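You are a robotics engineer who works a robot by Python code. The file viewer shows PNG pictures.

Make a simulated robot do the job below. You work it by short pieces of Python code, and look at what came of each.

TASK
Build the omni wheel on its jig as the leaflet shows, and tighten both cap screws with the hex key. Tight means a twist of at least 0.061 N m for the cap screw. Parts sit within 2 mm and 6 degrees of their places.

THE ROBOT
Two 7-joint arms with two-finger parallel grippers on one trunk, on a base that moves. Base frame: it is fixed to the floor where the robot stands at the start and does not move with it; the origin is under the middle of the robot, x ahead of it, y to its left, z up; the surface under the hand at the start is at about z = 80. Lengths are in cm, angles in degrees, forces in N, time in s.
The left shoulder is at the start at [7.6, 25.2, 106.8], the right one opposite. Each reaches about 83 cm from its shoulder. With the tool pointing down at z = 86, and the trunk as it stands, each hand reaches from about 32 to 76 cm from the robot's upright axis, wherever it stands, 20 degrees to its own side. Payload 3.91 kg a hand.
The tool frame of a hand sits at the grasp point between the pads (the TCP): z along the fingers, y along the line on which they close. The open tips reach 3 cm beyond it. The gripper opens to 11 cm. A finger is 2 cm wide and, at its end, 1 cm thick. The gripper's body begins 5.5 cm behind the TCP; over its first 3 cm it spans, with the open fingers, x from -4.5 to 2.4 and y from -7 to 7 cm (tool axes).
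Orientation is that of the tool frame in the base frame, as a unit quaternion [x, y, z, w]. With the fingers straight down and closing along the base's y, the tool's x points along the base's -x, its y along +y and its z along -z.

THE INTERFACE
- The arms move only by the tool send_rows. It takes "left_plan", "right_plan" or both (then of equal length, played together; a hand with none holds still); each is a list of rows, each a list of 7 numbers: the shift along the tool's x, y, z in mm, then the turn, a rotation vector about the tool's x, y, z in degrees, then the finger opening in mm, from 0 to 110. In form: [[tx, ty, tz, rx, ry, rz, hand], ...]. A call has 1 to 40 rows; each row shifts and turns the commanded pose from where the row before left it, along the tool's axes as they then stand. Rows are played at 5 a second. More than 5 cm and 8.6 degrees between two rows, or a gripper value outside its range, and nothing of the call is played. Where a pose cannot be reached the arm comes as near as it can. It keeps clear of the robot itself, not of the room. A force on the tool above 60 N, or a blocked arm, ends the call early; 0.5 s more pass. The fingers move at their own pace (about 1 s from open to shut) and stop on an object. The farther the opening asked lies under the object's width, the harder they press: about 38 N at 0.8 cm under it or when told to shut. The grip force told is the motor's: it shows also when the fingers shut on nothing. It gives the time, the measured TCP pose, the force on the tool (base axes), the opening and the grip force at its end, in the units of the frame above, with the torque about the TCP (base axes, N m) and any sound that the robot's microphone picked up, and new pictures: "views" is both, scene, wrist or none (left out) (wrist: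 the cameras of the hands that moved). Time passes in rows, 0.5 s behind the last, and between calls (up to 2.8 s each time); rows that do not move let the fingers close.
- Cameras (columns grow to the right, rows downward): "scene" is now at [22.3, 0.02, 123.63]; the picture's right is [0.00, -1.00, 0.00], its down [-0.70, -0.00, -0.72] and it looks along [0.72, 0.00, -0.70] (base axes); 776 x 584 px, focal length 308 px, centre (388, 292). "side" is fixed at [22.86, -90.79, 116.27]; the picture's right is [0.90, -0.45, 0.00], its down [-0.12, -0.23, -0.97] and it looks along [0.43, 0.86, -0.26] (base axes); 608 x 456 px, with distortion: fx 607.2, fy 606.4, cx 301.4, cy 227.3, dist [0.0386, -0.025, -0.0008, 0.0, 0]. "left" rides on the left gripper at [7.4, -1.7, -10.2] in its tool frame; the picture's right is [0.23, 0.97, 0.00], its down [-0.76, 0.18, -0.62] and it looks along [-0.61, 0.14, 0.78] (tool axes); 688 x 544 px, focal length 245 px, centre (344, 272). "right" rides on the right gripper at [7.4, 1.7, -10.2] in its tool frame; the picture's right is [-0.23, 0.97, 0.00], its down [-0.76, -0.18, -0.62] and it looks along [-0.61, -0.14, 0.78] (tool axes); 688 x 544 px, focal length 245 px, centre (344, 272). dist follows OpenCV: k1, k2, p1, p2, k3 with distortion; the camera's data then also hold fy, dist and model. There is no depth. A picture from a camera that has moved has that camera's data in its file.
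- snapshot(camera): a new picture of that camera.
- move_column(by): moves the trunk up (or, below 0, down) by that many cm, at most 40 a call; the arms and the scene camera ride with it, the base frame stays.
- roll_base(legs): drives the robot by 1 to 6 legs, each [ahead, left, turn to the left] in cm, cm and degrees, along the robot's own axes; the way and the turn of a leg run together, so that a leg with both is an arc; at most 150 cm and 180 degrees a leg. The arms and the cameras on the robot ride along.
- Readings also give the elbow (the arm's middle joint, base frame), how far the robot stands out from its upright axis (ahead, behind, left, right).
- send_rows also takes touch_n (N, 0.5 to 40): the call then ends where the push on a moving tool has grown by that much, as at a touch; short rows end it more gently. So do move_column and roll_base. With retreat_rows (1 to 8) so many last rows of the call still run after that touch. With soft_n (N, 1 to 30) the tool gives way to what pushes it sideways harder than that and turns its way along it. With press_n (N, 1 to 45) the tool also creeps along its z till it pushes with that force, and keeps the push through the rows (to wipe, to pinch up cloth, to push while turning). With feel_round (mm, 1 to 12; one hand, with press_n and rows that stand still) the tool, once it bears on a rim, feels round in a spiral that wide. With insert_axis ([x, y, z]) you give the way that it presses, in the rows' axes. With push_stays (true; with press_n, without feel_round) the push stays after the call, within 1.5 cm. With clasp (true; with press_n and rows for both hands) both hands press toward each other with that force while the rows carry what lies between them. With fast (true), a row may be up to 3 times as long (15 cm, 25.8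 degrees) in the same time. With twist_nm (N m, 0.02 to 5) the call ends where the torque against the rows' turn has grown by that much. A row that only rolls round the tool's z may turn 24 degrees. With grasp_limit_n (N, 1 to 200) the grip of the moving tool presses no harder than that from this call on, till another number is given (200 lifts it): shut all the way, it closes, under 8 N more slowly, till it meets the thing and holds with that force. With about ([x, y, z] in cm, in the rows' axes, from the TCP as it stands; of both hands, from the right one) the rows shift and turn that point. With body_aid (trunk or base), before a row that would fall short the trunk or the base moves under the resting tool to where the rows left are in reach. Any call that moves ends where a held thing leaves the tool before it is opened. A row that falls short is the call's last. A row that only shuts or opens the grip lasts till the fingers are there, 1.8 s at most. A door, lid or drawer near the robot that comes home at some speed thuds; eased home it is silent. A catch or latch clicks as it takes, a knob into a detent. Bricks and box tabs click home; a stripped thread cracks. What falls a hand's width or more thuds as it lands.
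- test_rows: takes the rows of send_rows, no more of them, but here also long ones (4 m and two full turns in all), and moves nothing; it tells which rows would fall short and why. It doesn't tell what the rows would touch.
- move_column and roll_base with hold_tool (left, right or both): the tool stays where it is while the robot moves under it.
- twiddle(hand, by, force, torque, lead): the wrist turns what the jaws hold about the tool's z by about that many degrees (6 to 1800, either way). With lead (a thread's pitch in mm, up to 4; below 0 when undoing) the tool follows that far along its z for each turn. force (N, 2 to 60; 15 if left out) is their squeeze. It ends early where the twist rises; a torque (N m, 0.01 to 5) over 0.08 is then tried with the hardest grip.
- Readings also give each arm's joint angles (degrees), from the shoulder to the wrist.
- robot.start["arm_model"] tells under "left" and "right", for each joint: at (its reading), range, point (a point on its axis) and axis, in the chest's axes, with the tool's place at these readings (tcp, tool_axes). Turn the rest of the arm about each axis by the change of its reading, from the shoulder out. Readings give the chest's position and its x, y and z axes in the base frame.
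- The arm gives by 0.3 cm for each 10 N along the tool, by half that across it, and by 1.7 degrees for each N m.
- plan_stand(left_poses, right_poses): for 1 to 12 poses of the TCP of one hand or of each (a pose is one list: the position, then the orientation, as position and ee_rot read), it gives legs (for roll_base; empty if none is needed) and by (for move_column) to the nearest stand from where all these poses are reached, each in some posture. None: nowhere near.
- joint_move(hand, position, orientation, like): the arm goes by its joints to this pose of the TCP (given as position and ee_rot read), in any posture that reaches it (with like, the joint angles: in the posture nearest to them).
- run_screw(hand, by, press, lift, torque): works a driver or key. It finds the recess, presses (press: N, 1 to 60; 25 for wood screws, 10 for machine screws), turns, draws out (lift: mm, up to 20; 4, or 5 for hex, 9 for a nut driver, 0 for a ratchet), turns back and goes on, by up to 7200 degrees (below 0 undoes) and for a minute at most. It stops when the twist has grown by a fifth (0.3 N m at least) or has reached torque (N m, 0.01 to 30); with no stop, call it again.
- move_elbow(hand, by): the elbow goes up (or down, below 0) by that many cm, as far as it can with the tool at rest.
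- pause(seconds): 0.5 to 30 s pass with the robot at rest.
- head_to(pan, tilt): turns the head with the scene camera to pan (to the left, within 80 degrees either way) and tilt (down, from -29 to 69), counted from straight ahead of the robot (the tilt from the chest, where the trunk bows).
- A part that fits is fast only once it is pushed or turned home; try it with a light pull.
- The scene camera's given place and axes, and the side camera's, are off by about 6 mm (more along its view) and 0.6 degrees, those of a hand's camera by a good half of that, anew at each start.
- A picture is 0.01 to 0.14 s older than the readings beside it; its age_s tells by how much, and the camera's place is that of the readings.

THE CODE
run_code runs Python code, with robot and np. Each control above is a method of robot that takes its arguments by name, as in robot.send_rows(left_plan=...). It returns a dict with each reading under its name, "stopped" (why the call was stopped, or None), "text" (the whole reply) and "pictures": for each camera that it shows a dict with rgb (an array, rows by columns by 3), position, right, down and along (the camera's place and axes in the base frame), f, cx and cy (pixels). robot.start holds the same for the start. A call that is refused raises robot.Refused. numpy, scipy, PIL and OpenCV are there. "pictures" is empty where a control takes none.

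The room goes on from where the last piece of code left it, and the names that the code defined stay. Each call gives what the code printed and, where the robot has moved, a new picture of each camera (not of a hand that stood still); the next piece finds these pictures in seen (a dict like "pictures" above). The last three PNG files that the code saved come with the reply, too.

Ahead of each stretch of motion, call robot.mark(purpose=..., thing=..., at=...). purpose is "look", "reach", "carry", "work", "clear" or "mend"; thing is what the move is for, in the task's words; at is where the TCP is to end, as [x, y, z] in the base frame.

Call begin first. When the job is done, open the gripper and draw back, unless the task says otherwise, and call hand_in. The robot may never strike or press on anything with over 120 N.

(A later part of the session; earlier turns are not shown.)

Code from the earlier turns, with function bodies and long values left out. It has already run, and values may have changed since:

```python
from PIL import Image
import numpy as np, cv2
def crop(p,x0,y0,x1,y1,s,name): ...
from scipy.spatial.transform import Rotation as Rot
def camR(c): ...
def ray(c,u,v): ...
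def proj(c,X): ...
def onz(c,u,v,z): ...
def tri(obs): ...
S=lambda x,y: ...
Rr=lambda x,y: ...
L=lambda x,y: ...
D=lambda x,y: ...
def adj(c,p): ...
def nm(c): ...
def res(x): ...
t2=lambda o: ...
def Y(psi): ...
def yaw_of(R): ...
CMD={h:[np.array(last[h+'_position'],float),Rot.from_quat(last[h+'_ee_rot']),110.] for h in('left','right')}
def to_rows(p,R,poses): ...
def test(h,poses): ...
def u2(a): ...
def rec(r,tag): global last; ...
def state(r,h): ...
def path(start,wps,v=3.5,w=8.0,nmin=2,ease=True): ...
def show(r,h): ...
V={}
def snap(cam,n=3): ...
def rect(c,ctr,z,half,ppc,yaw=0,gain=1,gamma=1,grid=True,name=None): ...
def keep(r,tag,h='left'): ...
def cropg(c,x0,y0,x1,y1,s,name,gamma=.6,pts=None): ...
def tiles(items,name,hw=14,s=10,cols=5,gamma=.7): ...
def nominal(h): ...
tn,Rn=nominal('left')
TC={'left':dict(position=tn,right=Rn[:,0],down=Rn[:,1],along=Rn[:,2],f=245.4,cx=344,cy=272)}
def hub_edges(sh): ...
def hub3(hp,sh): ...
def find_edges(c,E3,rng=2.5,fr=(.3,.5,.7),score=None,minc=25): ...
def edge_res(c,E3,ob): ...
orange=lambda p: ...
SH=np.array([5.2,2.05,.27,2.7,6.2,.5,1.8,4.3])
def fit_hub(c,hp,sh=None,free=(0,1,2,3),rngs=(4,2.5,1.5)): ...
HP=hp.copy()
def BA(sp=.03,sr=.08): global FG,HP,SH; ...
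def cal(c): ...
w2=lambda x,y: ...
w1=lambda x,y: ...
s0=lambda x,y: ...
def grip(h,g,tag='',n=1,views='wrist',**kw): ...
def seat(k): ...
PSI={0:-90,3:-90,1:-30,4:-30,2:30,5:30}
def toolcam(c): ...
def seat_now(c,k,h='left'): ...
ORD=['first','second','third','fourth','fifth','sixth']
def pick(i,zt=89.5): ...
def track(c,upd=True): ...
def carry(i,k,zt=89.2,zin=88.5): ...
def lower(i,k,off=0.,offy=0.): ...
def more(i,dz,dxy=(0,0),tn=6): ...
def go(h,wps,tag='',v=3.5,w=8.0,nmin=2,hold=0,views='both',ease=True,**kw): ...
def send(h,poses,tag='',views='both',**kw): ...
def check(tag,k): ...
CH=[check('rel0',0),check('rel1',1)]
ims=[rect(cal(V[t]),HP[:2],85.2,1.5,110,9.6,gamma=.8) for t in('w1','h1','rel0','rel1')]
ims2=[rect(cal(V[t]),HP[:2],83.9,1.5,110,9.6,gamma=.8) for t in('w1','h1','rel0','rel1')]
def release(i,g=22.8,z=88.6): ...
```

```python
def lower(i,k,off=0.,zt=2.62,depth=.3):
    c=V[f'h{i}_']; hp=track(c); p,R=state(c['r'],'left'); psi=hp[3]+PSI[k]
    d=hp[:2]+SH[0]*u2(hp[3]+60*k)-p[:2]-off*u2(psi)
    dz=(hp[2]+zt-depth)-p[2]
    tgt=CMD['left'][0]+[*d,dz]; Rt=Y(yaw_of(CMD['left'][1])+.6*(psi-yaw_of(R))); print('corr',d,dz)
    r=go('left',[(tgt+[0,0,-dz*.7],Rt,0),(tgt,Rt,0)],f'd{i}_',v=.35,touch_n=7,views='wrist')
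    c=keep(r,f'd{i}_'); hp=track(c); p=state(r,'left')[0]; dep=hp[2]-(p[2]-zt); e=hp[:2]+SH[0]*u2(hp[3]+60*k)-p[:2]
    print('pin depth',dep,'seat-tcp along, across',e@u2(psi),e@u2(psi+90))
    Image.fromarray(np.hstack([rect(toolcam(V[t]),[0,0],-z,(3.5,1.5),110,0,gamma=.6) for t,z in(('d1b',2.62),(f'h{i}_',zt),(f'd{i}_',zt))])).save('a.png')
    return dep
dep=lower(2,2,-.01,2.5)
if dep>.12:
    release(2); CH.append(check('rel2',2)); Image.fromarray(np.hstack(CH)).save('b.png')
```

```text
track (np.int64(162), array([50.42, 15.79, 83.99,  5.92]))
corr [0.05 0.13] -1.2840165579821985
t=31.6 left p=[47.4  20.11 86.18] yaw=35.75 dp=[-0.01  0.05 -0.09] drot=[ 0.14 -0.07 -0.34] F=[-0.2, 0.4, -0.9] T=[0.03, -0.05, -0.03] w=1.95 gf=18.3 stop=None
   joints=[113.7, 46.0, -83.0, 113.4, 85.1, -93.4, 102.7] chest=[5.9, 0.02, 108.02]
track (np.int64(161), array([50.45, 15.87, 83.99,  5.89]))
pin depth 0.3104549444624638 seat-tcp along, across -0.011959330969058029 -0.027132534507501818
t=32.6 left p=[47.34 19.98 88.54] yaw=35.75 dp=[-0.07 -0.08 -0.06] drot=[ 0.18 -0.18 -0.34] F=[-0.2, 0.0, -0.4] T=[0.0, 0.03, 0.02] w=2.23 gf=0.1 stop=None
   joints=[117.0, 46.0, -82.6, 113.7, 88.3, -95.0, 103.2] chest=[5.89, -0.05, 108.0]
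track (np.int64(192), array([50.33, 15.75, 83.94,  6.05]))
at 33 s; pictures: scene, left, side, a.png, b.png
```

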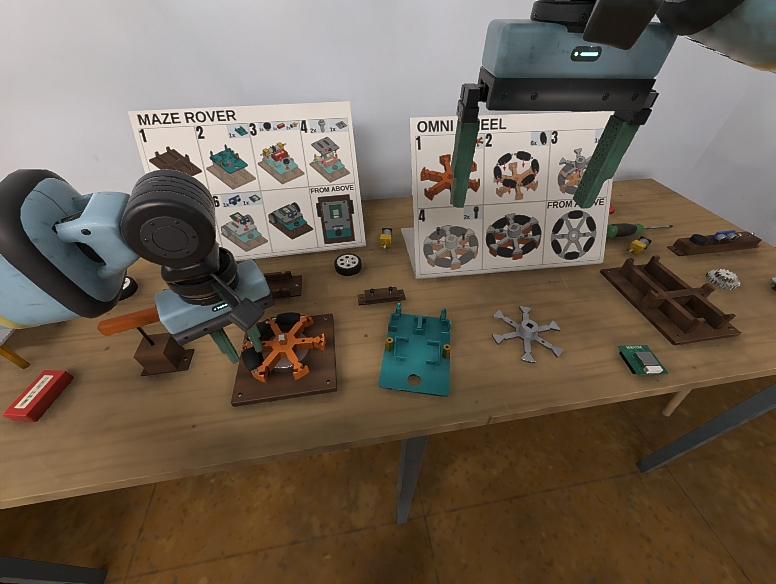

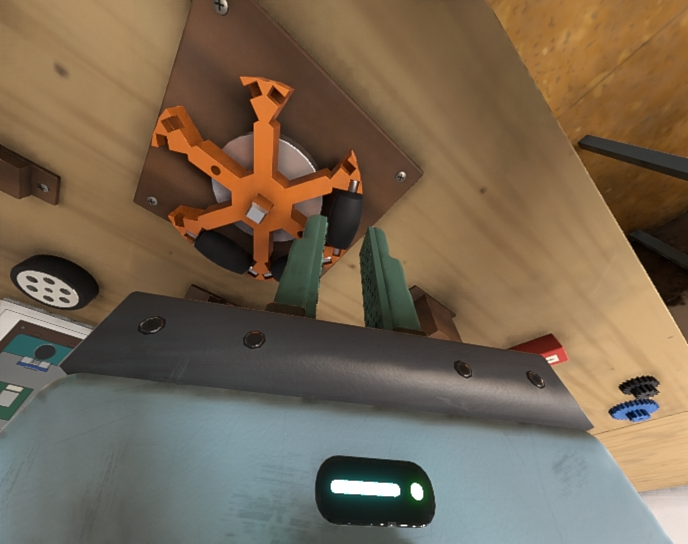

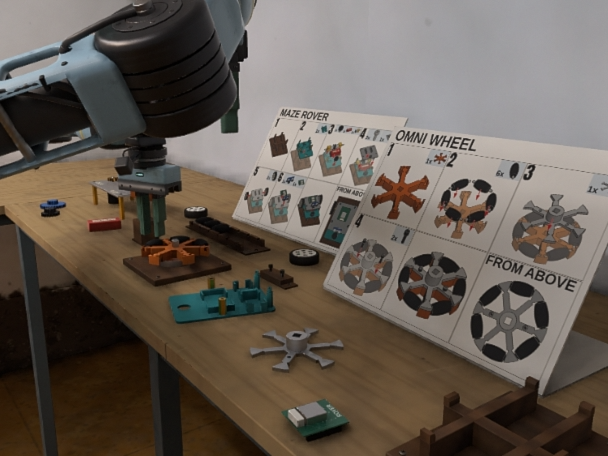

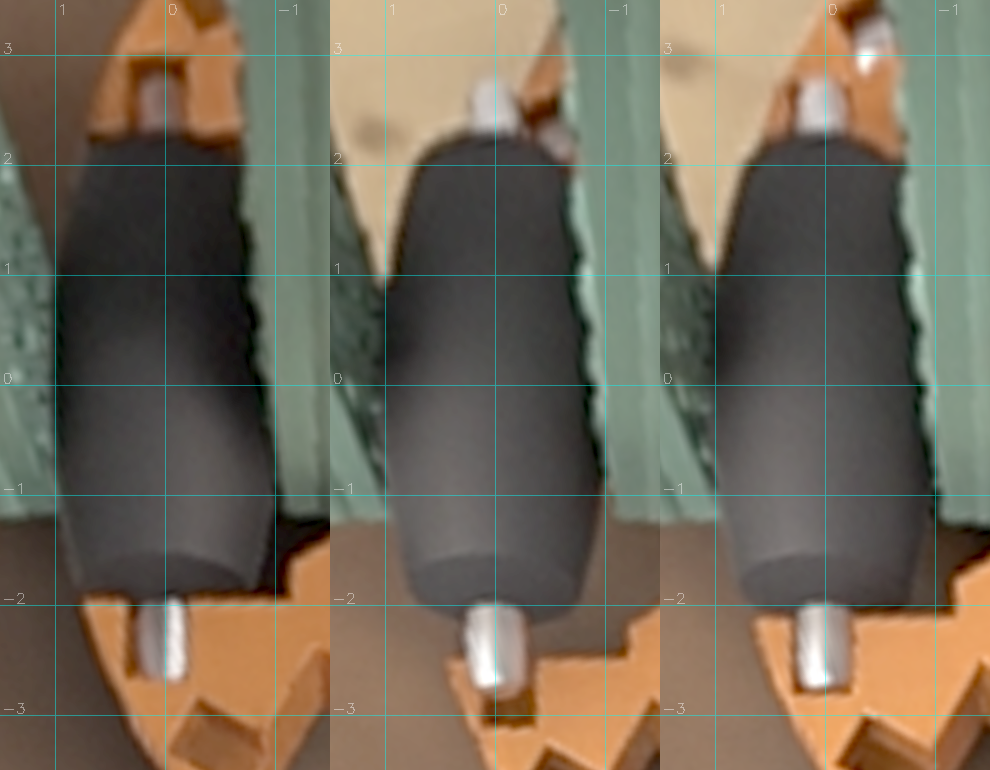

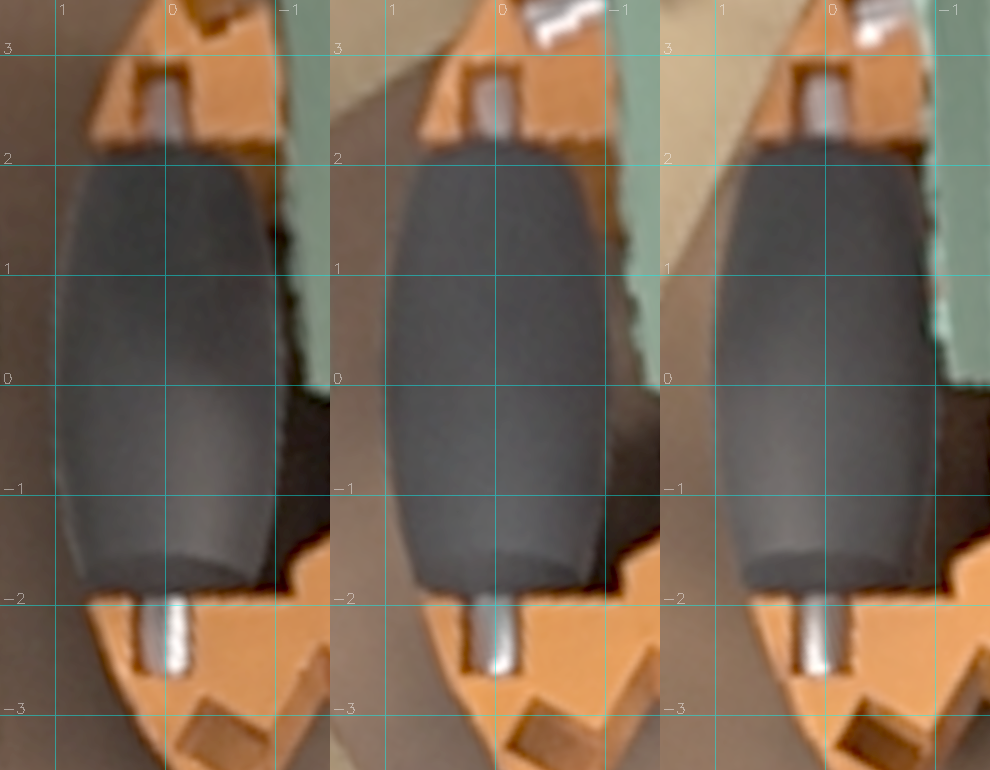

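```python
for t,c in V.items():
    p,R=state(c['r'],'left'); print(t,R.inv().apply(c['position']-p),np.degrees((Rot.from_matrix(Rn).inv()*R.inv()*Rot.from_matrix(camR(c))).as_rotvec()),c['age_s'])
```

```text
w1 [  7.48  -1.8  -10.23] [ 0.02  0.01 -0.02] 0.039
s0 [  7.36  -1.76 -10.13] [ 0.01 -0.01  0.1 ] 0.044
w2 [  7.38  -1.73 -10.1 ] [-0.03 -0.   -0.08] 0.044
p1 [  7.37  -1.73 -10.21] [-0.   -0.05 -0.1 ] 0.025
g1 [  7.37  -1.72 -10.21] [-0.03 -0.07 -0.12] 0.021
h1 [  7.43  -1.72 -10.02] [-0.02  0.   -0.05] 0.025
d1 [  7.2   -1.75 -10.17] [ 0.08 -0.05 -0.1 ] 0.021
d1b [  7.19  -1.75 -10.22] [-0.01 -0.02 -0.06] 0.052
rel0 [  7.33  -1.75 -10.27] [ 0.03 -0.06 -0.16] 0.047
g1_ [  7.45  -1.79 -10.16] [-0.07  0.21 -0.07] 0.034
h1_ [  7.28  -1.9  -10.13] [-0.02 -0.09 -0.2 ] 0.044
d1_ [ 7.38 -1.78 -9.96] [-0.08 -0.17 -0.11] 0.026
e1_ [  7.44  -1.62 -10.08] [-0.03  0.04 -0.02] 0.022
rel1 [  7.31  -1.79 -10.15] [-0.16 -0.14 -0.05] 0.036
g2_ [  7.42  -1.71 -10.2 ] [-0.01 -0.13 -0.15] 0.039
h2_ [  7.3   -1.69 -10.3 ] [ 0.03 -0.09  0.06] 0.048
d2_ [  7.3   -1.75 -10.26] [-0.02 -0.19  0.03] 0.027
rel2 [  7.47  -1.72 -10.25] [-0.03 -0.09  0.02] 0.024
at 33 s; pictures: none, as the robot has not moved
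```

```python
def tie(c):
    h=c['cam']; p,R=state(c['r'],h); t=TC[h]
    c.setdefault('given',{k:c[k] for k in('position','right','down','along')})
    c['position']=p+R.apply(t['position'])
    for k in('right','down','along'): c[k]=R.apply(t[k])
    return c
def keep(r,tag,h='left'):
    c=dict(r['pictures'][h]); c['cam']=h; c['r']={k:v for k,v in r.items() if k!='pictures'}; V[tag]=tie(c); return c
for c in V.values(): tie(c)
yw=HP[3]; HP[3]=9.6
BA(.04,.1)
for t in ['w1','h1','d1','d1b','rel0','h1_','d1_','e1_','rel1','h2_','d2_','rel2']: print(t,end=' '); track(V[t])
```

```text
he [ 0.06 -0.1   0.55  0.14 -0.19 -0.29] sd [0.02 0.04 0.06 0.08 0.09 0.09]
hub [50.39 15.73 83.95  9.54] [0.03 0.03 0.07 0.1 ] [5.19 2.05 0.27 2.72 6.21 0.51 1.8  4.3 ]
fg [0.99 0.08 2.98] rms [np.float64(0.22), np.float64(0.18), np.float64(0.32)]
g1 [ 0.    0.01  0.01  0.   -0.07 -0.  ]
h1 [ 0.01 -0.06  0.05  0.02 -0.02 -0.05]
s0 [-0.01  0.01  0.02 -0.03 -0.07  0.08]
w1 [-0.03 -0.01 -0.06  0.09  0.09  0.06]
w2 [ 0.01  0.03 -0.03 -0.02  0.03 -0.06]
{'jFL': array([55.55, 22.98, 81.3 ]), 'jNL': array([43.15, 20.89, 81.27]), 'jFR': array([57.58, 10.63, 81.39]), 'cFL': array([56.51, 24.33, 80.97]), 'holeL': array([49.88, 18.67, 83.9 ]), 'holeR': array([50.88, 12.77, 83.93]), 'bs': array([63.43,  4.62, 80.45]), 'rs': array([67.24, 17.86, 80.55]), 'rc': array([64.47, 16.59, 80.12]), 'rc2': array([59.93, 43.07, 80.26]), 'k1': array([61.37, 28.38, 79.94]), 'k2': array([51.12, 25.38, 79.9 ]), 'k3': array([62.55, 13.49, 79.98]), 'bc': array([64.62,  5.66, 80.15]), 'rail': array([64.93, 18.69, 81.79]), 'rail2': array([64.73, 19.89, 81.81])}
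w1 track (np.int64(270), array([50.46, 15.75, 83.92,  9.54]))
h1 track (np.int64(221), array([50.4 , 15.71, 84.02,  9.5 ]))
d1 track (np.int64(221), array([50.42, 15.9 , 83.98,  9.35]))
d1b track (np.int64(208), array([50.44, 15.76, 83.97,  9.27]))
rel0 track (np.int64(233), array([50.44, 15.83, 83.92,  7.74]))
h1_ track (np.int64(213), array([50.36, 15.8 , 83.91,  7.78]))
d1_ track (np.int64(214), array([50.36, 15.7 , 83.98,  7.31]))
e1_ track (np.int64(219), array([50.37, 15.69, 84.  ,  7.31]))
rel1 track (np.int64(241), array([50.36, 15.75, 84.05,  6.02]))
h2_ track (np.int64(162), array([50.35, 15.68, 83.87,  5.99]))
d2_ track (np.int64(163), array([50.32, 15.83, 83.89,  5.99]))
rel2 track (np.int64(191), array([50.36, 15.76, 83.87,  6.09]))
at 33 s; pictures: none, as the robot has not moved
```

```python
HP[:3]=[50.38,15.75,83.95]
pick(3,zt=89.3)
d=carry(3,3,90.3,89.5)
```

```text
t=35.2 left p=[64.87 32.29 84.1 ] yaw=9.52 dp=[ 0.01 -0.12 -0.05] drot=[ 0.33  0.14 -0.08] F=[-0.3, 0.3, -0.2] T=[-0.03, -0.03, 0.01] w=3.16 gf=0.1 stop=None
   joints=[114.6, 36.6, -83.0, 62.2, 83.4, -89.9, 34.8] chest=[5.93, -0.03, 107.94]
t=36.4 left p=[64.85 32.34 84.1 ] yaw=9.52 dp=[-0.01 -0.07 -0.05] drot=[ 0.    0.   -0.08] F=[-0.3, -0.4, -0.1] T=[-0.01, 0.01, 0.0] w=1.92 gf=18.4 stop=None
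   joints=[114.4, 36.7, -82.8, 62.2, 83.6, -89.8, 34.6] chest=[5.92, -0.03, 107.94]
t=39.7 left p=[45.23 15.12 87.61] yaw=-84.09 dp=[ 0.01 -0.08  0.06] drot=[-0.08 -0.09 -0.17] F=[-0.9, -0.4, -1.0] T=[0.01, 0.0, -0.01] w=1.92 gf=18.0 stop=None
   joints=[116.5, 39.8, -83.9, 116.5, 87.3, -94.2, -7.7] chest=[5.81, -0.03, 107.87]
track (np.int64(123), array([50.37, 15.71, 84.01,  6.02]))
hub [50.37 15.71 84.01  6.01] [50.4  15.69 83.95  5.97] 122 0.12 seat-tcp [-0.02  0.04] [0.01 0.03] [-0.01  0.09]
at 40 s; pictures: scene, left, side, a.png
```

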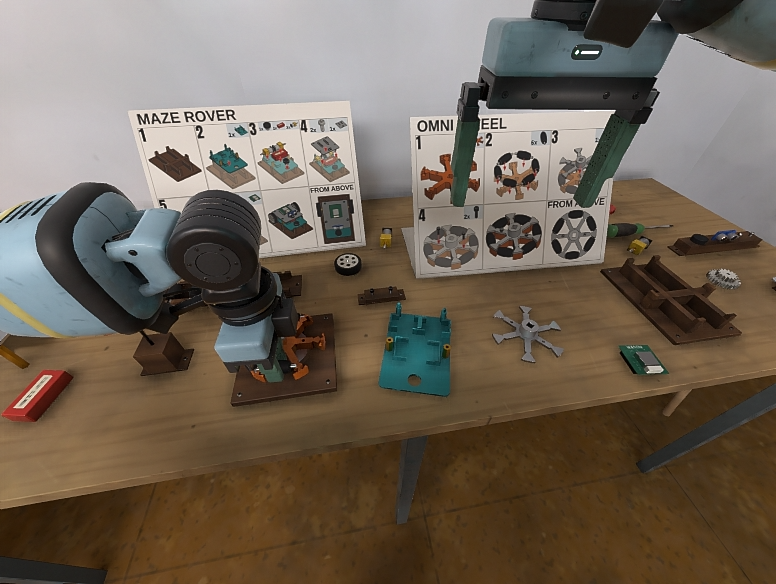

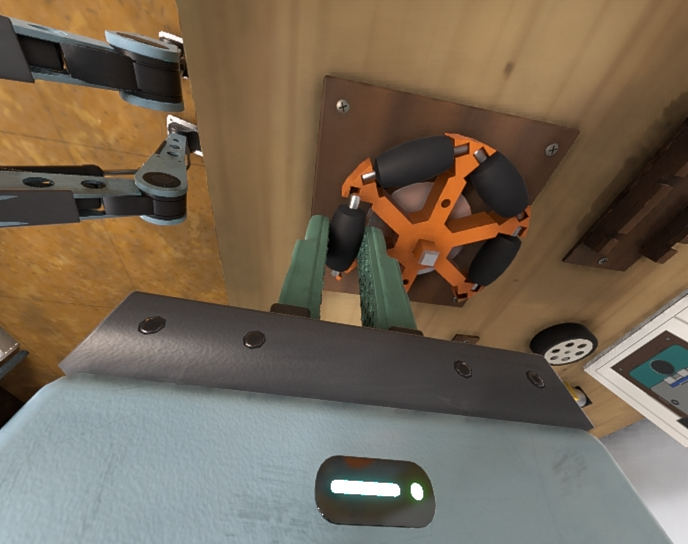

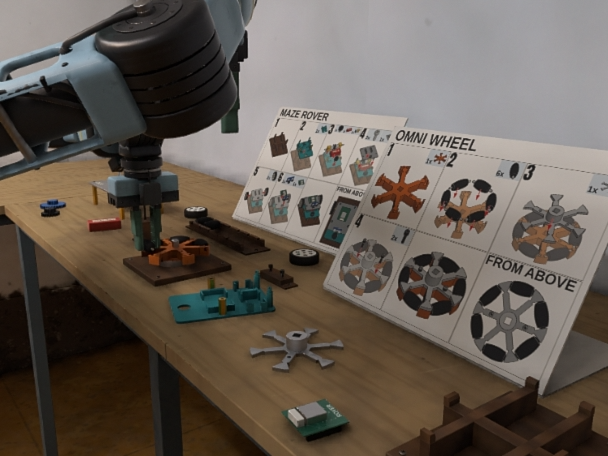

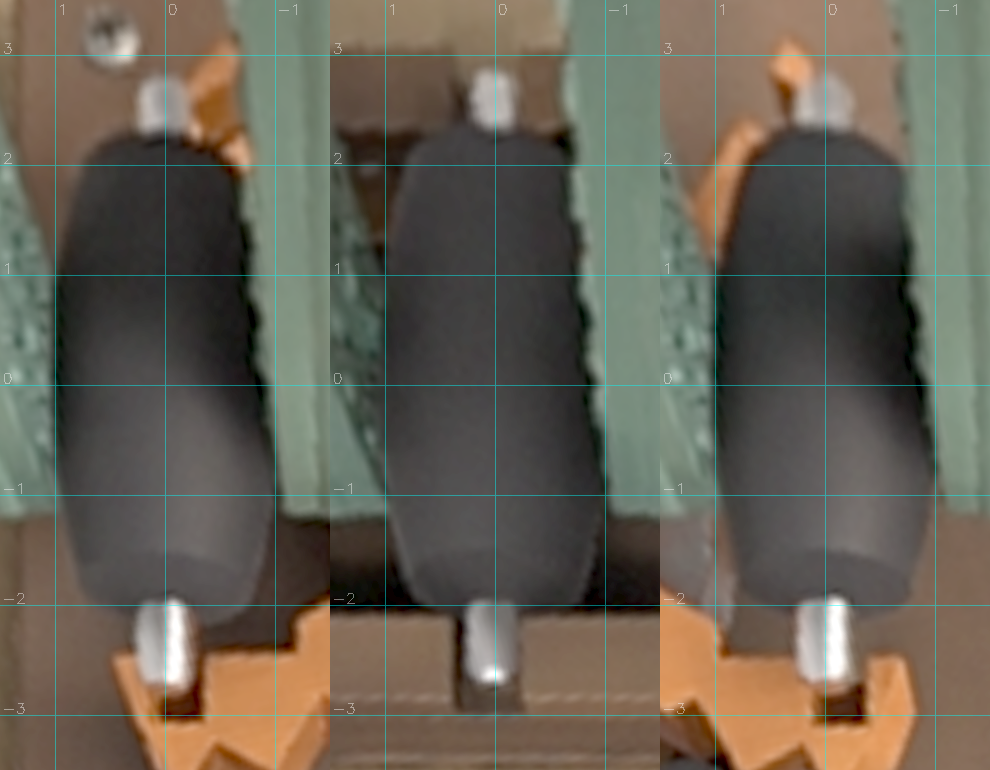

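```python
dep=lower(3,3,0,2.57)
if dep>.12:
    release(3); CH.append(check('rel3',3)); Image.fromarray(np.hstack(CH)).save('b.png')
```

```text
track (np.int64(123), array([50.37, 15.71, 84.01,  6.02]))
corr [-0.02  0.04] -1.3278949353858565
t=41.1 left p=[45.26 15.28 86.3 ] yaw=-84.00 dp=[0.06 0.04 0.08] drot=[-0.23 -0.26 -0.15] F=[0.5, -2.7, 1.4] T=[0.01, -0.01, 0.01] w=1.92 gf=18.7 stop=None
   joints=[115.0, 40.0, -84.6, 116.4, 85.5, -93.1, -7.9] chest=[5.81, -0.05, 107.87]
track (np.int64(128), array([50.38, 15.83, 84.03,  5.81]))
pin depth 0.30394147882562095 seat-tcp along, across -0.032336118913271615 -0.03239271677716561
t=42.3 left p=[45.07 15.32 88.5 ] yaw=-84.00 dp=[-0.13  0.08 -0.1 ] drot=[-0.08 -0.09 -0.15] F=[0.4, 0.2, 0.9] T=[-0.03, 0.0, -0.03] w=2.3 gf=0.0 stop=None
   joints=[117.8, 40.0, -84.0, 116.4, 88.8, -94.4, -7.8] chest=[5.86, -0.01, 107.87]
track (np.int64(174), array([50.22, 15.82, 83.95,  5.99]))
at 42 s; pictures: scene, left, side, a.png, b.png
```

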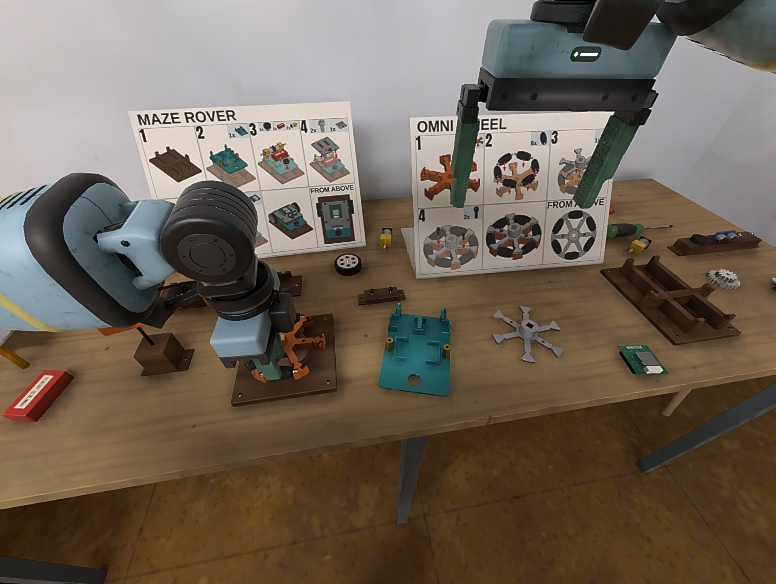

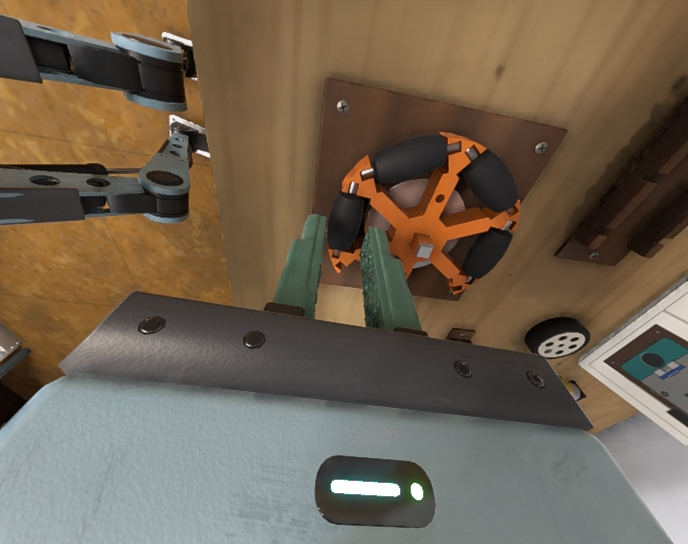

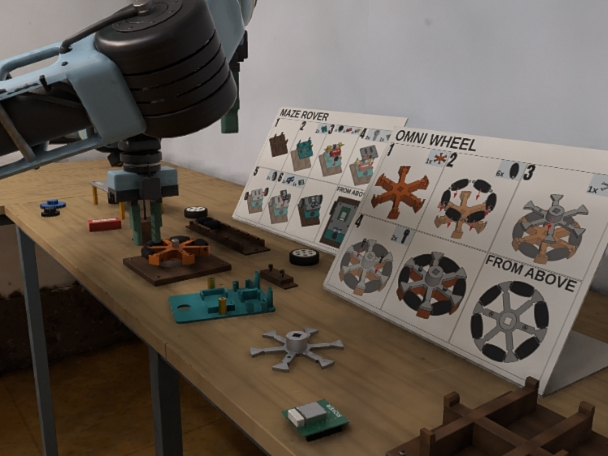

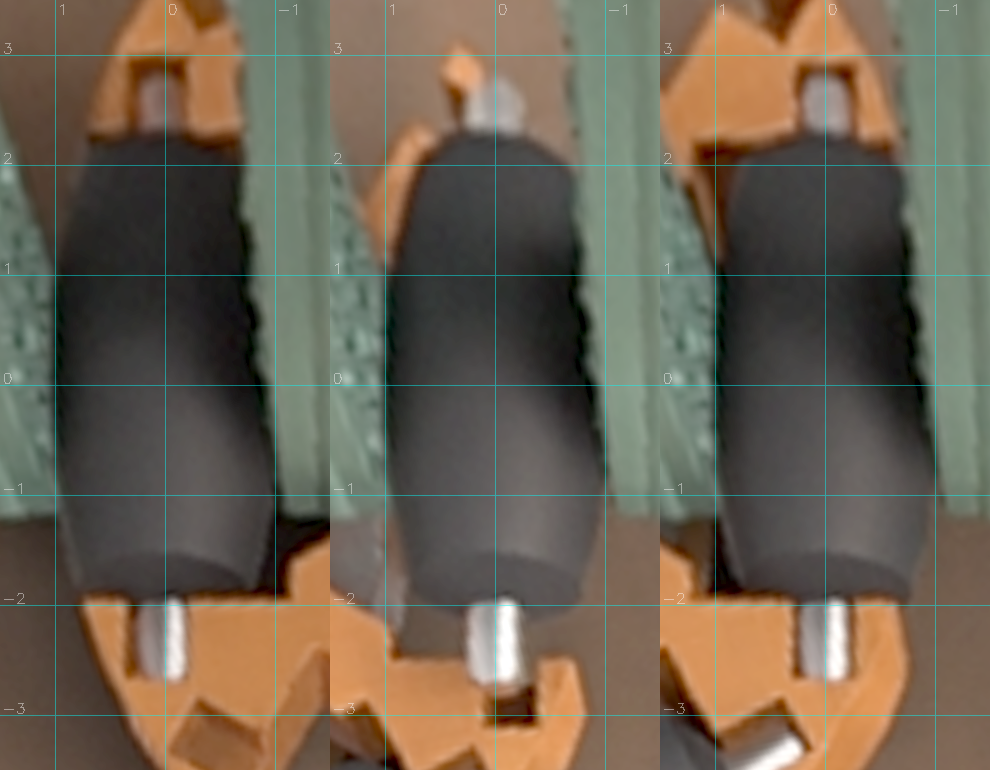

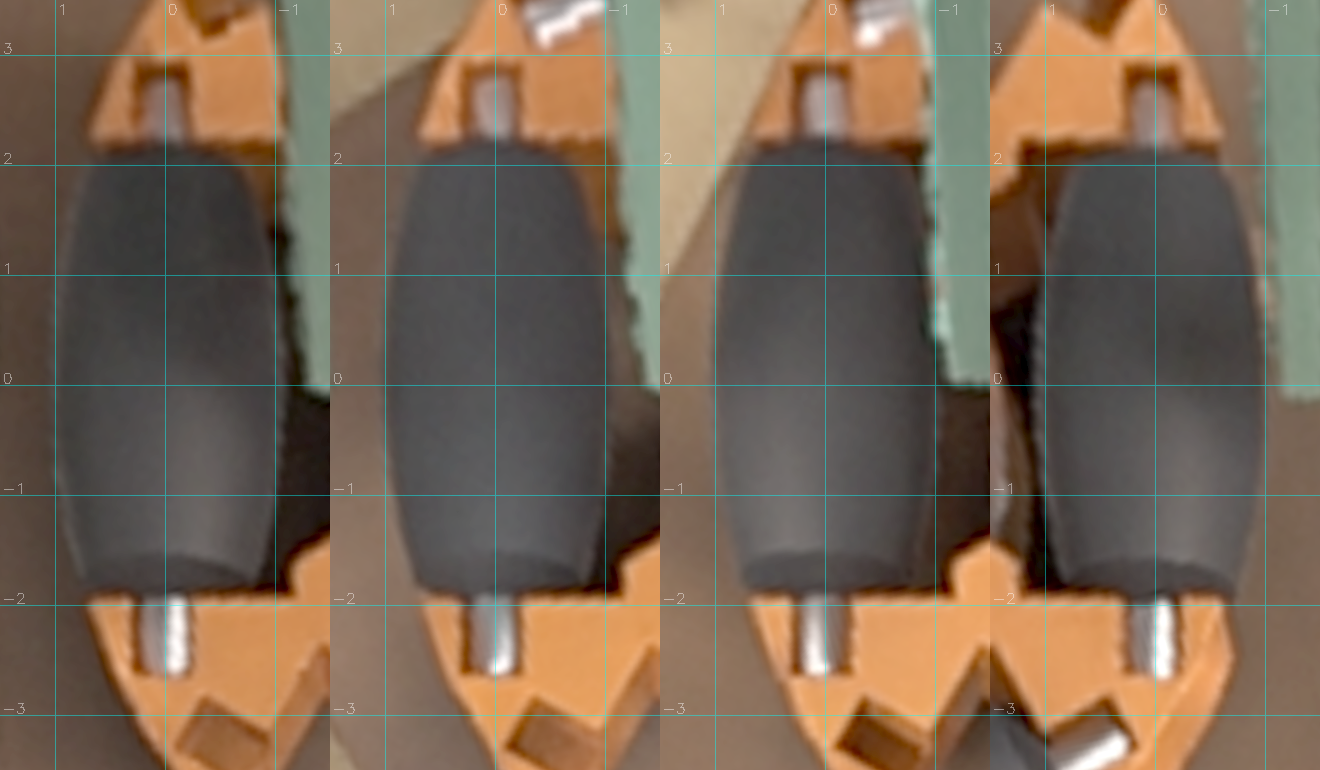

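```python
pick(4,zt=89.5)
d=carry(4,4,90.3,89.5)
```

```text
t=45.5 left p=[64.13 36.19 84.07] yaw=9.76 dp=[-0.07 -0.16 -0.08] drot=[-0.03  0.34  0.16] F=[0.2, 0.1, -0.8] T=[-0.04, 0.0, 0.03] w=3.09 gf=0.0 stop=None
   joints=[114.7, 40.7, -83.1, 62.4, 84.3, -89.6, 31.0] chest=[5.88, -0.01, 107.82]
t=46.7 left p=[64.23 36.29 84.04] yaw=9.76 dp=[ 0.03 -0.06 -0.11] drot=[-0.03  0.34  0.16] F=[-0.5, 0.1, 0.6] T=[0.01, -0.02, 0.06] w=1.95 gf=18.2 stop=None
   joints=[114.7, 40.8, -83.1, 62.4, 84.2, -89.7, 31.0] chest=[5.87, -0.01, 107.82]
t=50.0 left p=[48.27 10.83 87.54] yaw=-24.01 dp=[ 0.   -0.18 -0.01] drot=[ 0.05  0.22 -0.01] F=[-0.3, -0.6, 0.3] T=[-0.04, 0.01, 0.02] w=1.95 gf=18.0 stop=None
   joints=[116.4, 30.9, -84.0, 106.5, 86.6, -94.5, 51.1] chest=[5.95, 0.04, 107.98]
track (np.int64(165), array([50.4 , 15.66, 83.97,  6.2 ]))
hub [50.4  15.66 83.97  6.2 ] [50.41 15.67 83.95  6.21] 174 0.11 seat-tcp [0.04 0.09] [0.05 0.09] [0.02 0.17]
at 50 s; pictures: scene, left, side, a.png
```

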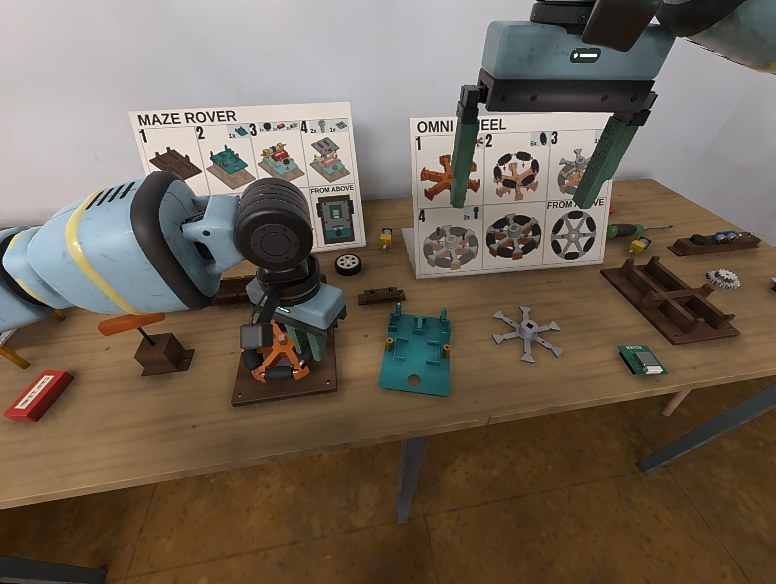

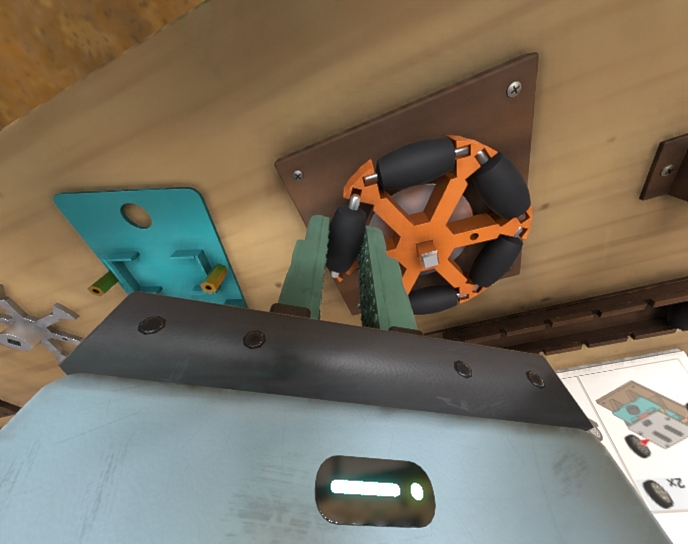

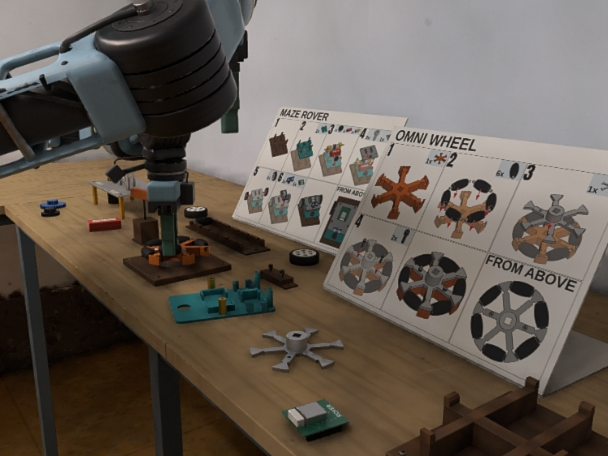

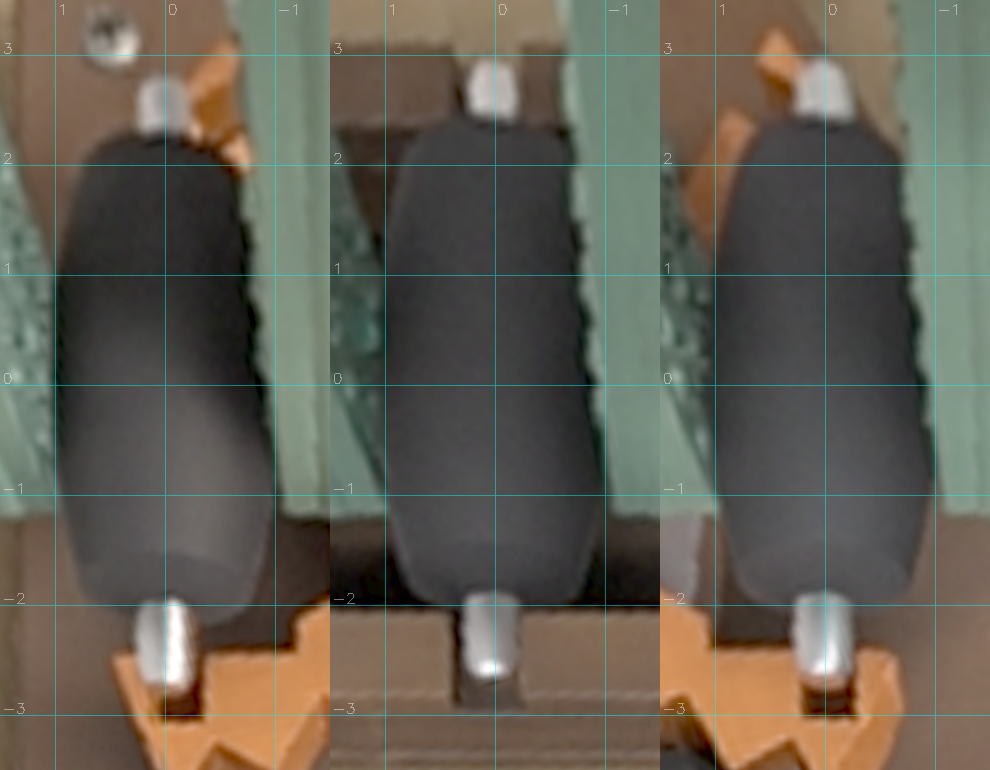

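```python
dep=lower(4,4,0.0,2.5)
if dep>.12:
    release(4); CH.append(check('rel4',4)); Image.fromarray(np.hstack(CH[-3:])).save('b.png')
```

```text
track (np.int64(169), array([50.4 , 15.66, 83.97,  6.2 ]))
corr [0.04 0.09] -1.370518261161891
t=51.3 left p=[48.43 11.05 86.25] yaw=-24.01 dp=[ 0.12 -0.05  0.07] drot=[-0.06  0.25 -0.13] F=[-0.5, -0.6, 0.3] T=[-0.02, 0.01, -0.01] w=1.95 gf=17.9 stop=None
   joints=[115.0, 31.1, -84.7, 106.3, 85.1, -93.5, 50.7] chest=[5.94, 0.04, 107.98]
track (np.int64(167), array([50.46, 15.76, 84.06,  6.19]))
pin depth 0.3072769659871568 seat-tcp along, across -0.042610433181676455 -0.05644052440479074
t=52.5 left p=[48.41 10.91 88.68] yaw=-24.01 dp=[ 0.1  -0.19  0.08] drot=[-0.06  0.25 -0.13] F=[0.5, 0.0, 0.4] T=[0.03, -0.01, -0.01] w=2.22 gf=0.1 stop=None
   joints=[116.9, 31.0, -82.8, 106.3, 87.5, -95.7, 50.8] chest=[5.95, 0.04, 107.98]
track (np.int64(194), array([50.41, 15.59, 84.04,  6.93]))
at 53 s; pictures: scene, left, side, a.png, b.png
```

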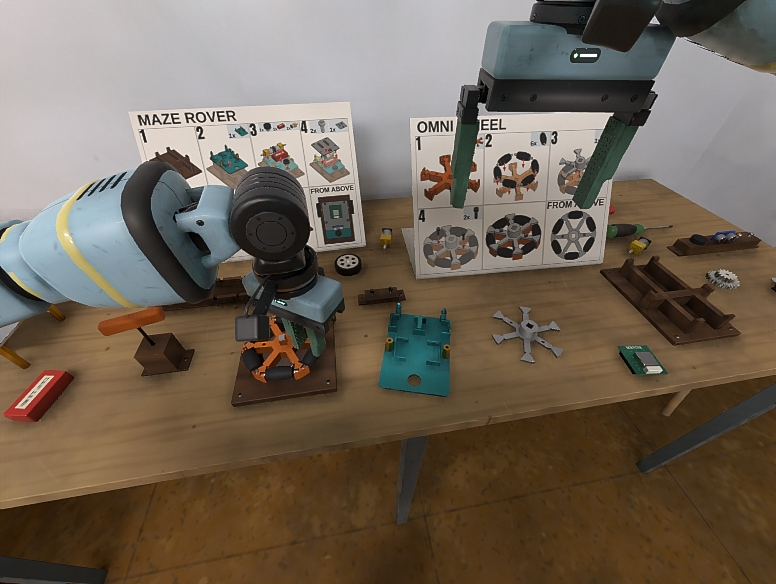

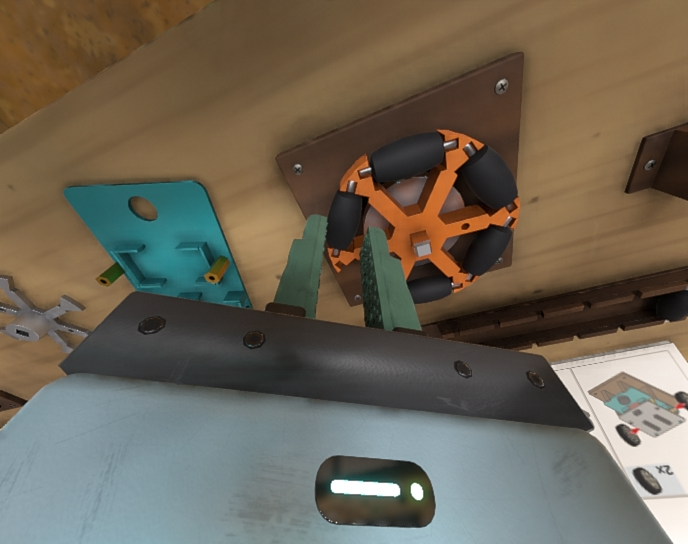

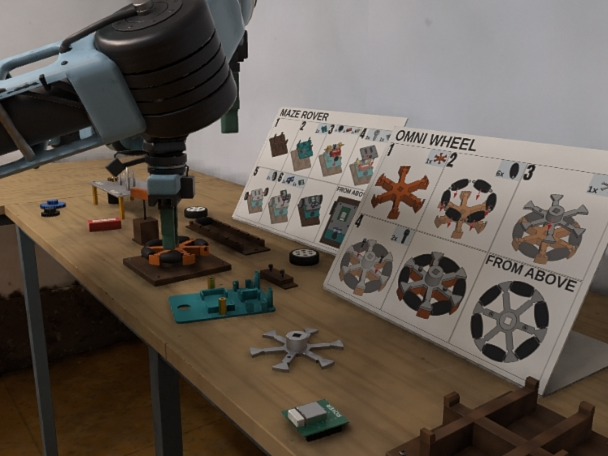

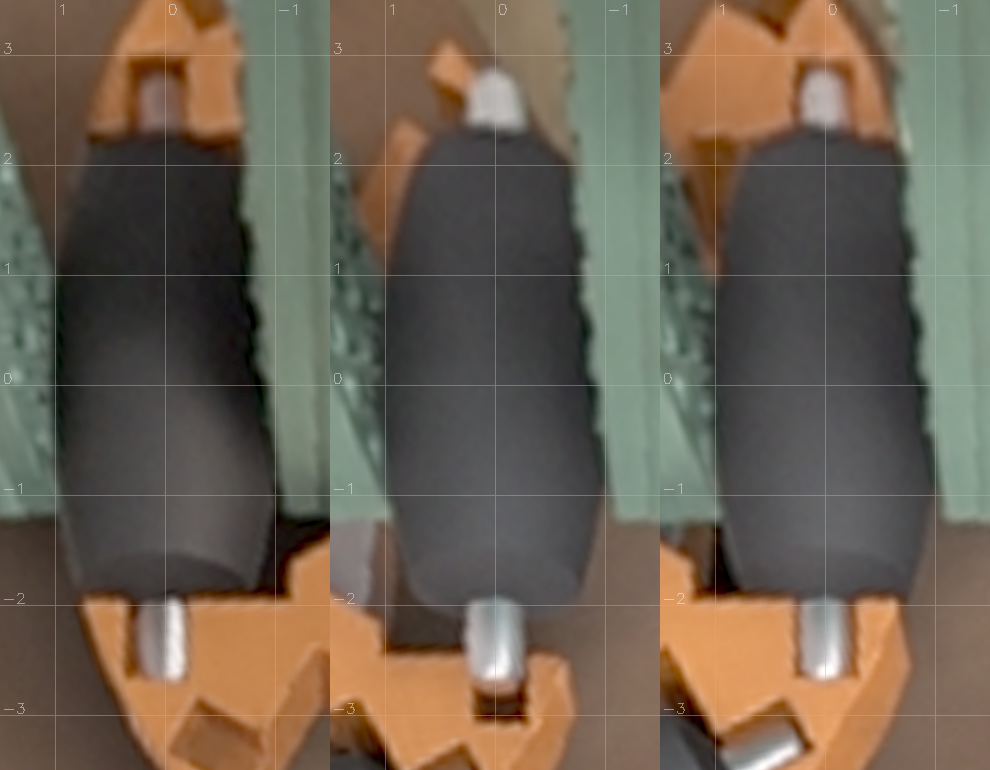

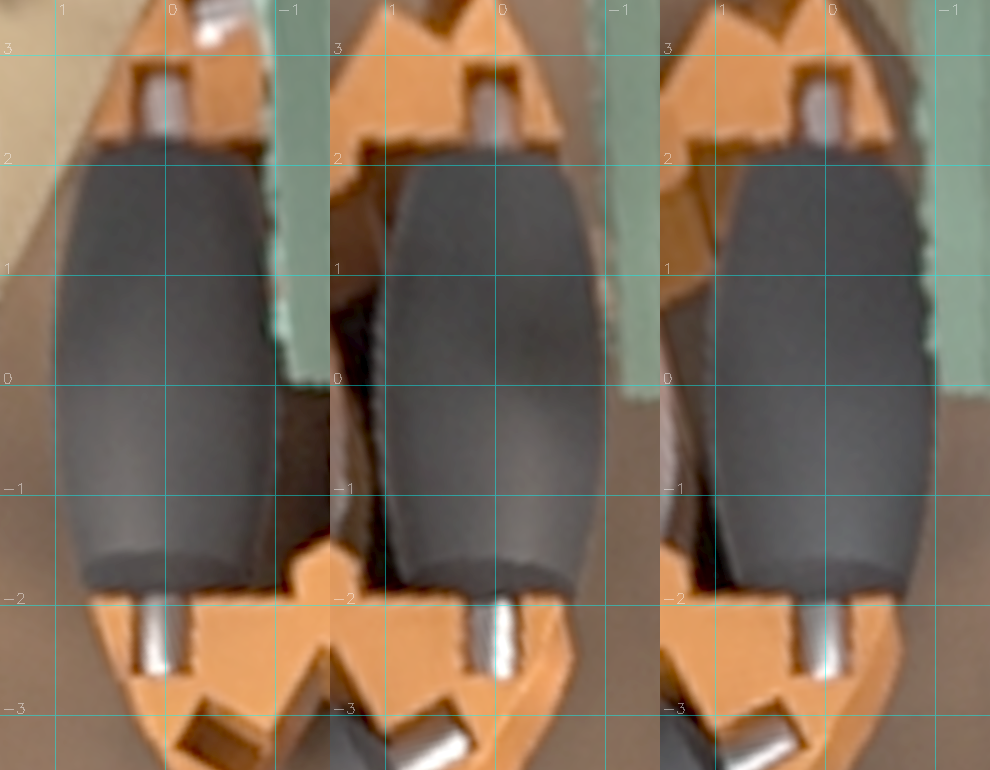

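```python
pick(5,zt=90)
d=carry(5,5,90,89.3)
```

```text
t=55.9 left p=[63.63 40.21 84.13] yaw=9.40 dp=[ 0.1  -0.08 -0.02] drot=[-0.23 -0.02 -0.2 ] F=[0.4, 0.3, 0.4] T=[-0.02, -0.01, 0.0] w=3.17 gf=0.0 stop=None
   joints=[114.7, 44.1, -83.1, 61.2, 84.7, -89.2, 26.2] chest=[5.94, 0.07, 107.78]
t=57.0 left p=[63.59 40.19 84.12] yaw=9.40 dp=[ 0.06 -0.1  -0.03] drot=[ 0.11  0.01 -0.2 ] F=[0.7, 2.8, 0.3] T=[0.07, 0.01, -0.01] w=1.95 gf=18.1 stop=None
   joints=[114.7, 44.1, -83.2, 61.3, 84.5, -89.3, 26.3] chest=[5.93, 0.09, 107.78]
t=60.2 left p=[53.41 11.58 87.65] yaw=36.47 dp=[-0.09 -0.02  0.1 ] drot=[-0.18 -0.18 -0.45] F=[-0.4, 0.0, -0.6] T=[0.02, -0.06, 0.02] w=1.95 gf=18.6 stop=None
   joints=[116.0, 28.1, -82.7, 94.5, 85.2, -94.7, 102.4] chest=[5.94, -0.15, 107.91]
track (np.int64(171), array([50.29, 15.82, 84.02,  6.74]))
hub [50.29 15.82 84.02  6.74] [50.29 15.87 83.95  6.77] 180 0.15 seat-tcp [-0.02  0.08] [-0.02  0.13] [0.07 0.01]
at 60 s; pictures: scene, left, side, a.png
```

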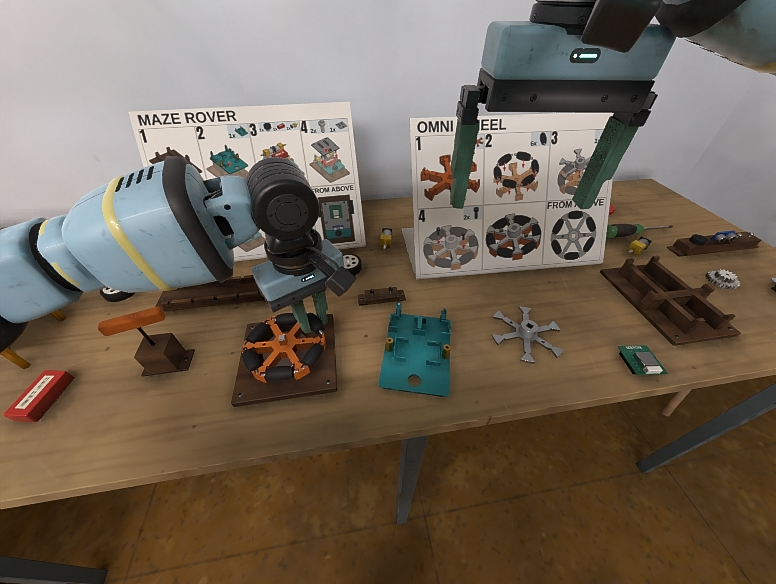

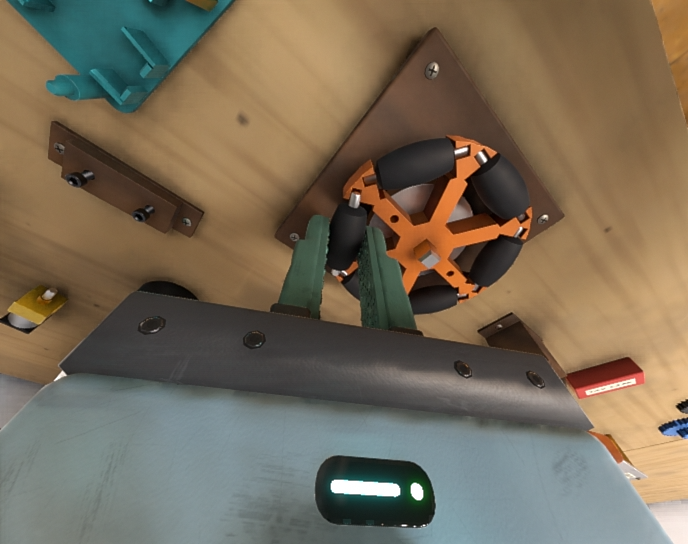

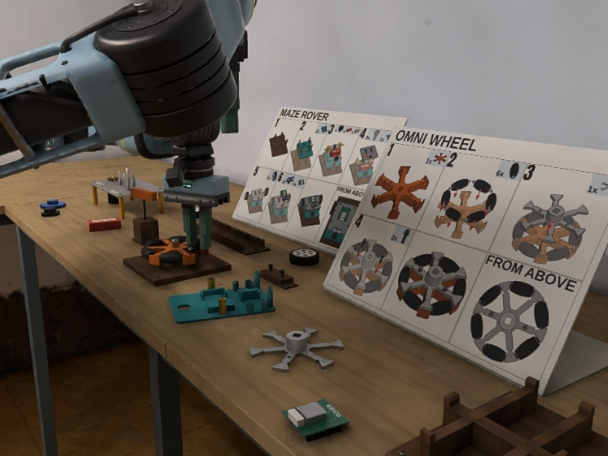

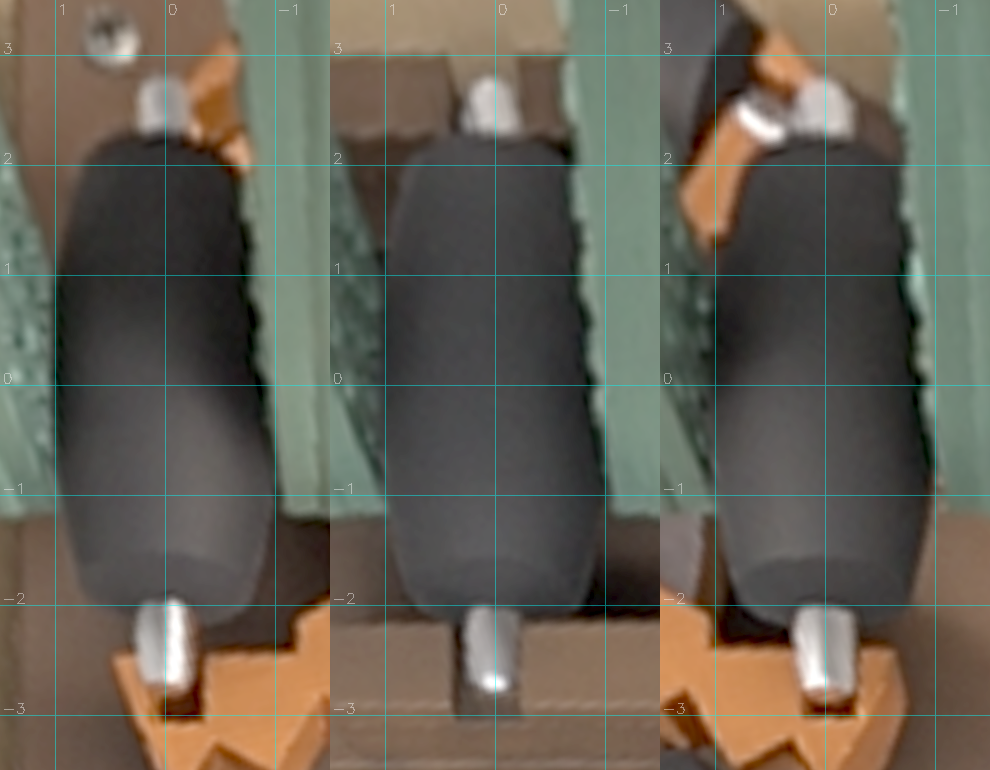

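```python
dep=lower(5,5,-.08,2.55,depth=.27)
if dep>.12:
    p,R,g=CMD['left']; a0=HP[3]+300
    dxy=SH[0]*(u2(a0+2.1)-u2(a0))
    r=go('left',[(p+[*dxy,0],Y(yaw_of(R)+2.1),0)],'ease',v=.2,views='wrist'); keep(r,'ease'); track(V['ease'])
    release(5); CH.append(check('rel5',5)); Image.fromarray(np.hstack(CH[-3:])).save('b.png')
    _=rect(cal(V['rel5']),HP[:2],83.95,7,70,HP[3],name='c.png',gamma=.7)
```

```text
track (np.int64(171), array([50.29, 15.82, 84.02,  6.74]))
corr [0.05 0.13] -1.3484993525484867
t=61.6 left p=[53.66 11.82 86.12] yaw=37.09 dp=[ 0.12  0.08 -0.08] drot=[-0.07 -0.15  0.  ] F=[1.4, 0.8, -0.6] T=[-0.01, 0.01, -0.01] w=1.95 gf=18.5 stop=None
   joints=[114.7, 28.3, -83.3, 94.4, 84.0, -93.7, 102.5] chest=[5.93, -0.15, 107.91]
track (np.int64(184), array([50.46, 15.87, 83.91,  6.88]))
pin depth 0.34349595084255213 seat-tcp along, across -0.13025198985800165 -0.02947416747710989
t=62.4 left p=[53.79 11.95 86.13] yaw=38.90 dp=[ 0.1   0.09 -0.07] drot=[-0.18 -0.18 -0.29] F=[0.9, -0.2, 0.8] T=[0.0, -0.02, -0.04] w=1.95 gf=18.5 stop=None
   joints=[116.0, 28.6, -84.8, 94.2, 84.9, -92.5, 104.2] chest=[5.96, 0.05, 107.88]
track (np.int64(174), array([50.43, 15.86, 83.94,  8.45]))
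t=63.6 left p=[53.6  11.78 88.59] yaw=38.90 dp=[-0.09 -0.08 -0.01] drot=[-0.29 -0.22 -0.29] F=[-0.2, 0.2, 0.1] T=[0.0, 0.04, 0.0] w=2.27 gf=0.2 stop=None
   joints=[117.9, 28.6, -83.1, 94.5, 86.7, -94.9, 104.4] chest=[5.97, 0.05, 107.89]
track (np.int64(183), array([50.33, 15.66, 83.91, 10.42]))
at 64 s; pictures: scene, left, side, a.png, b.png, c.png
```

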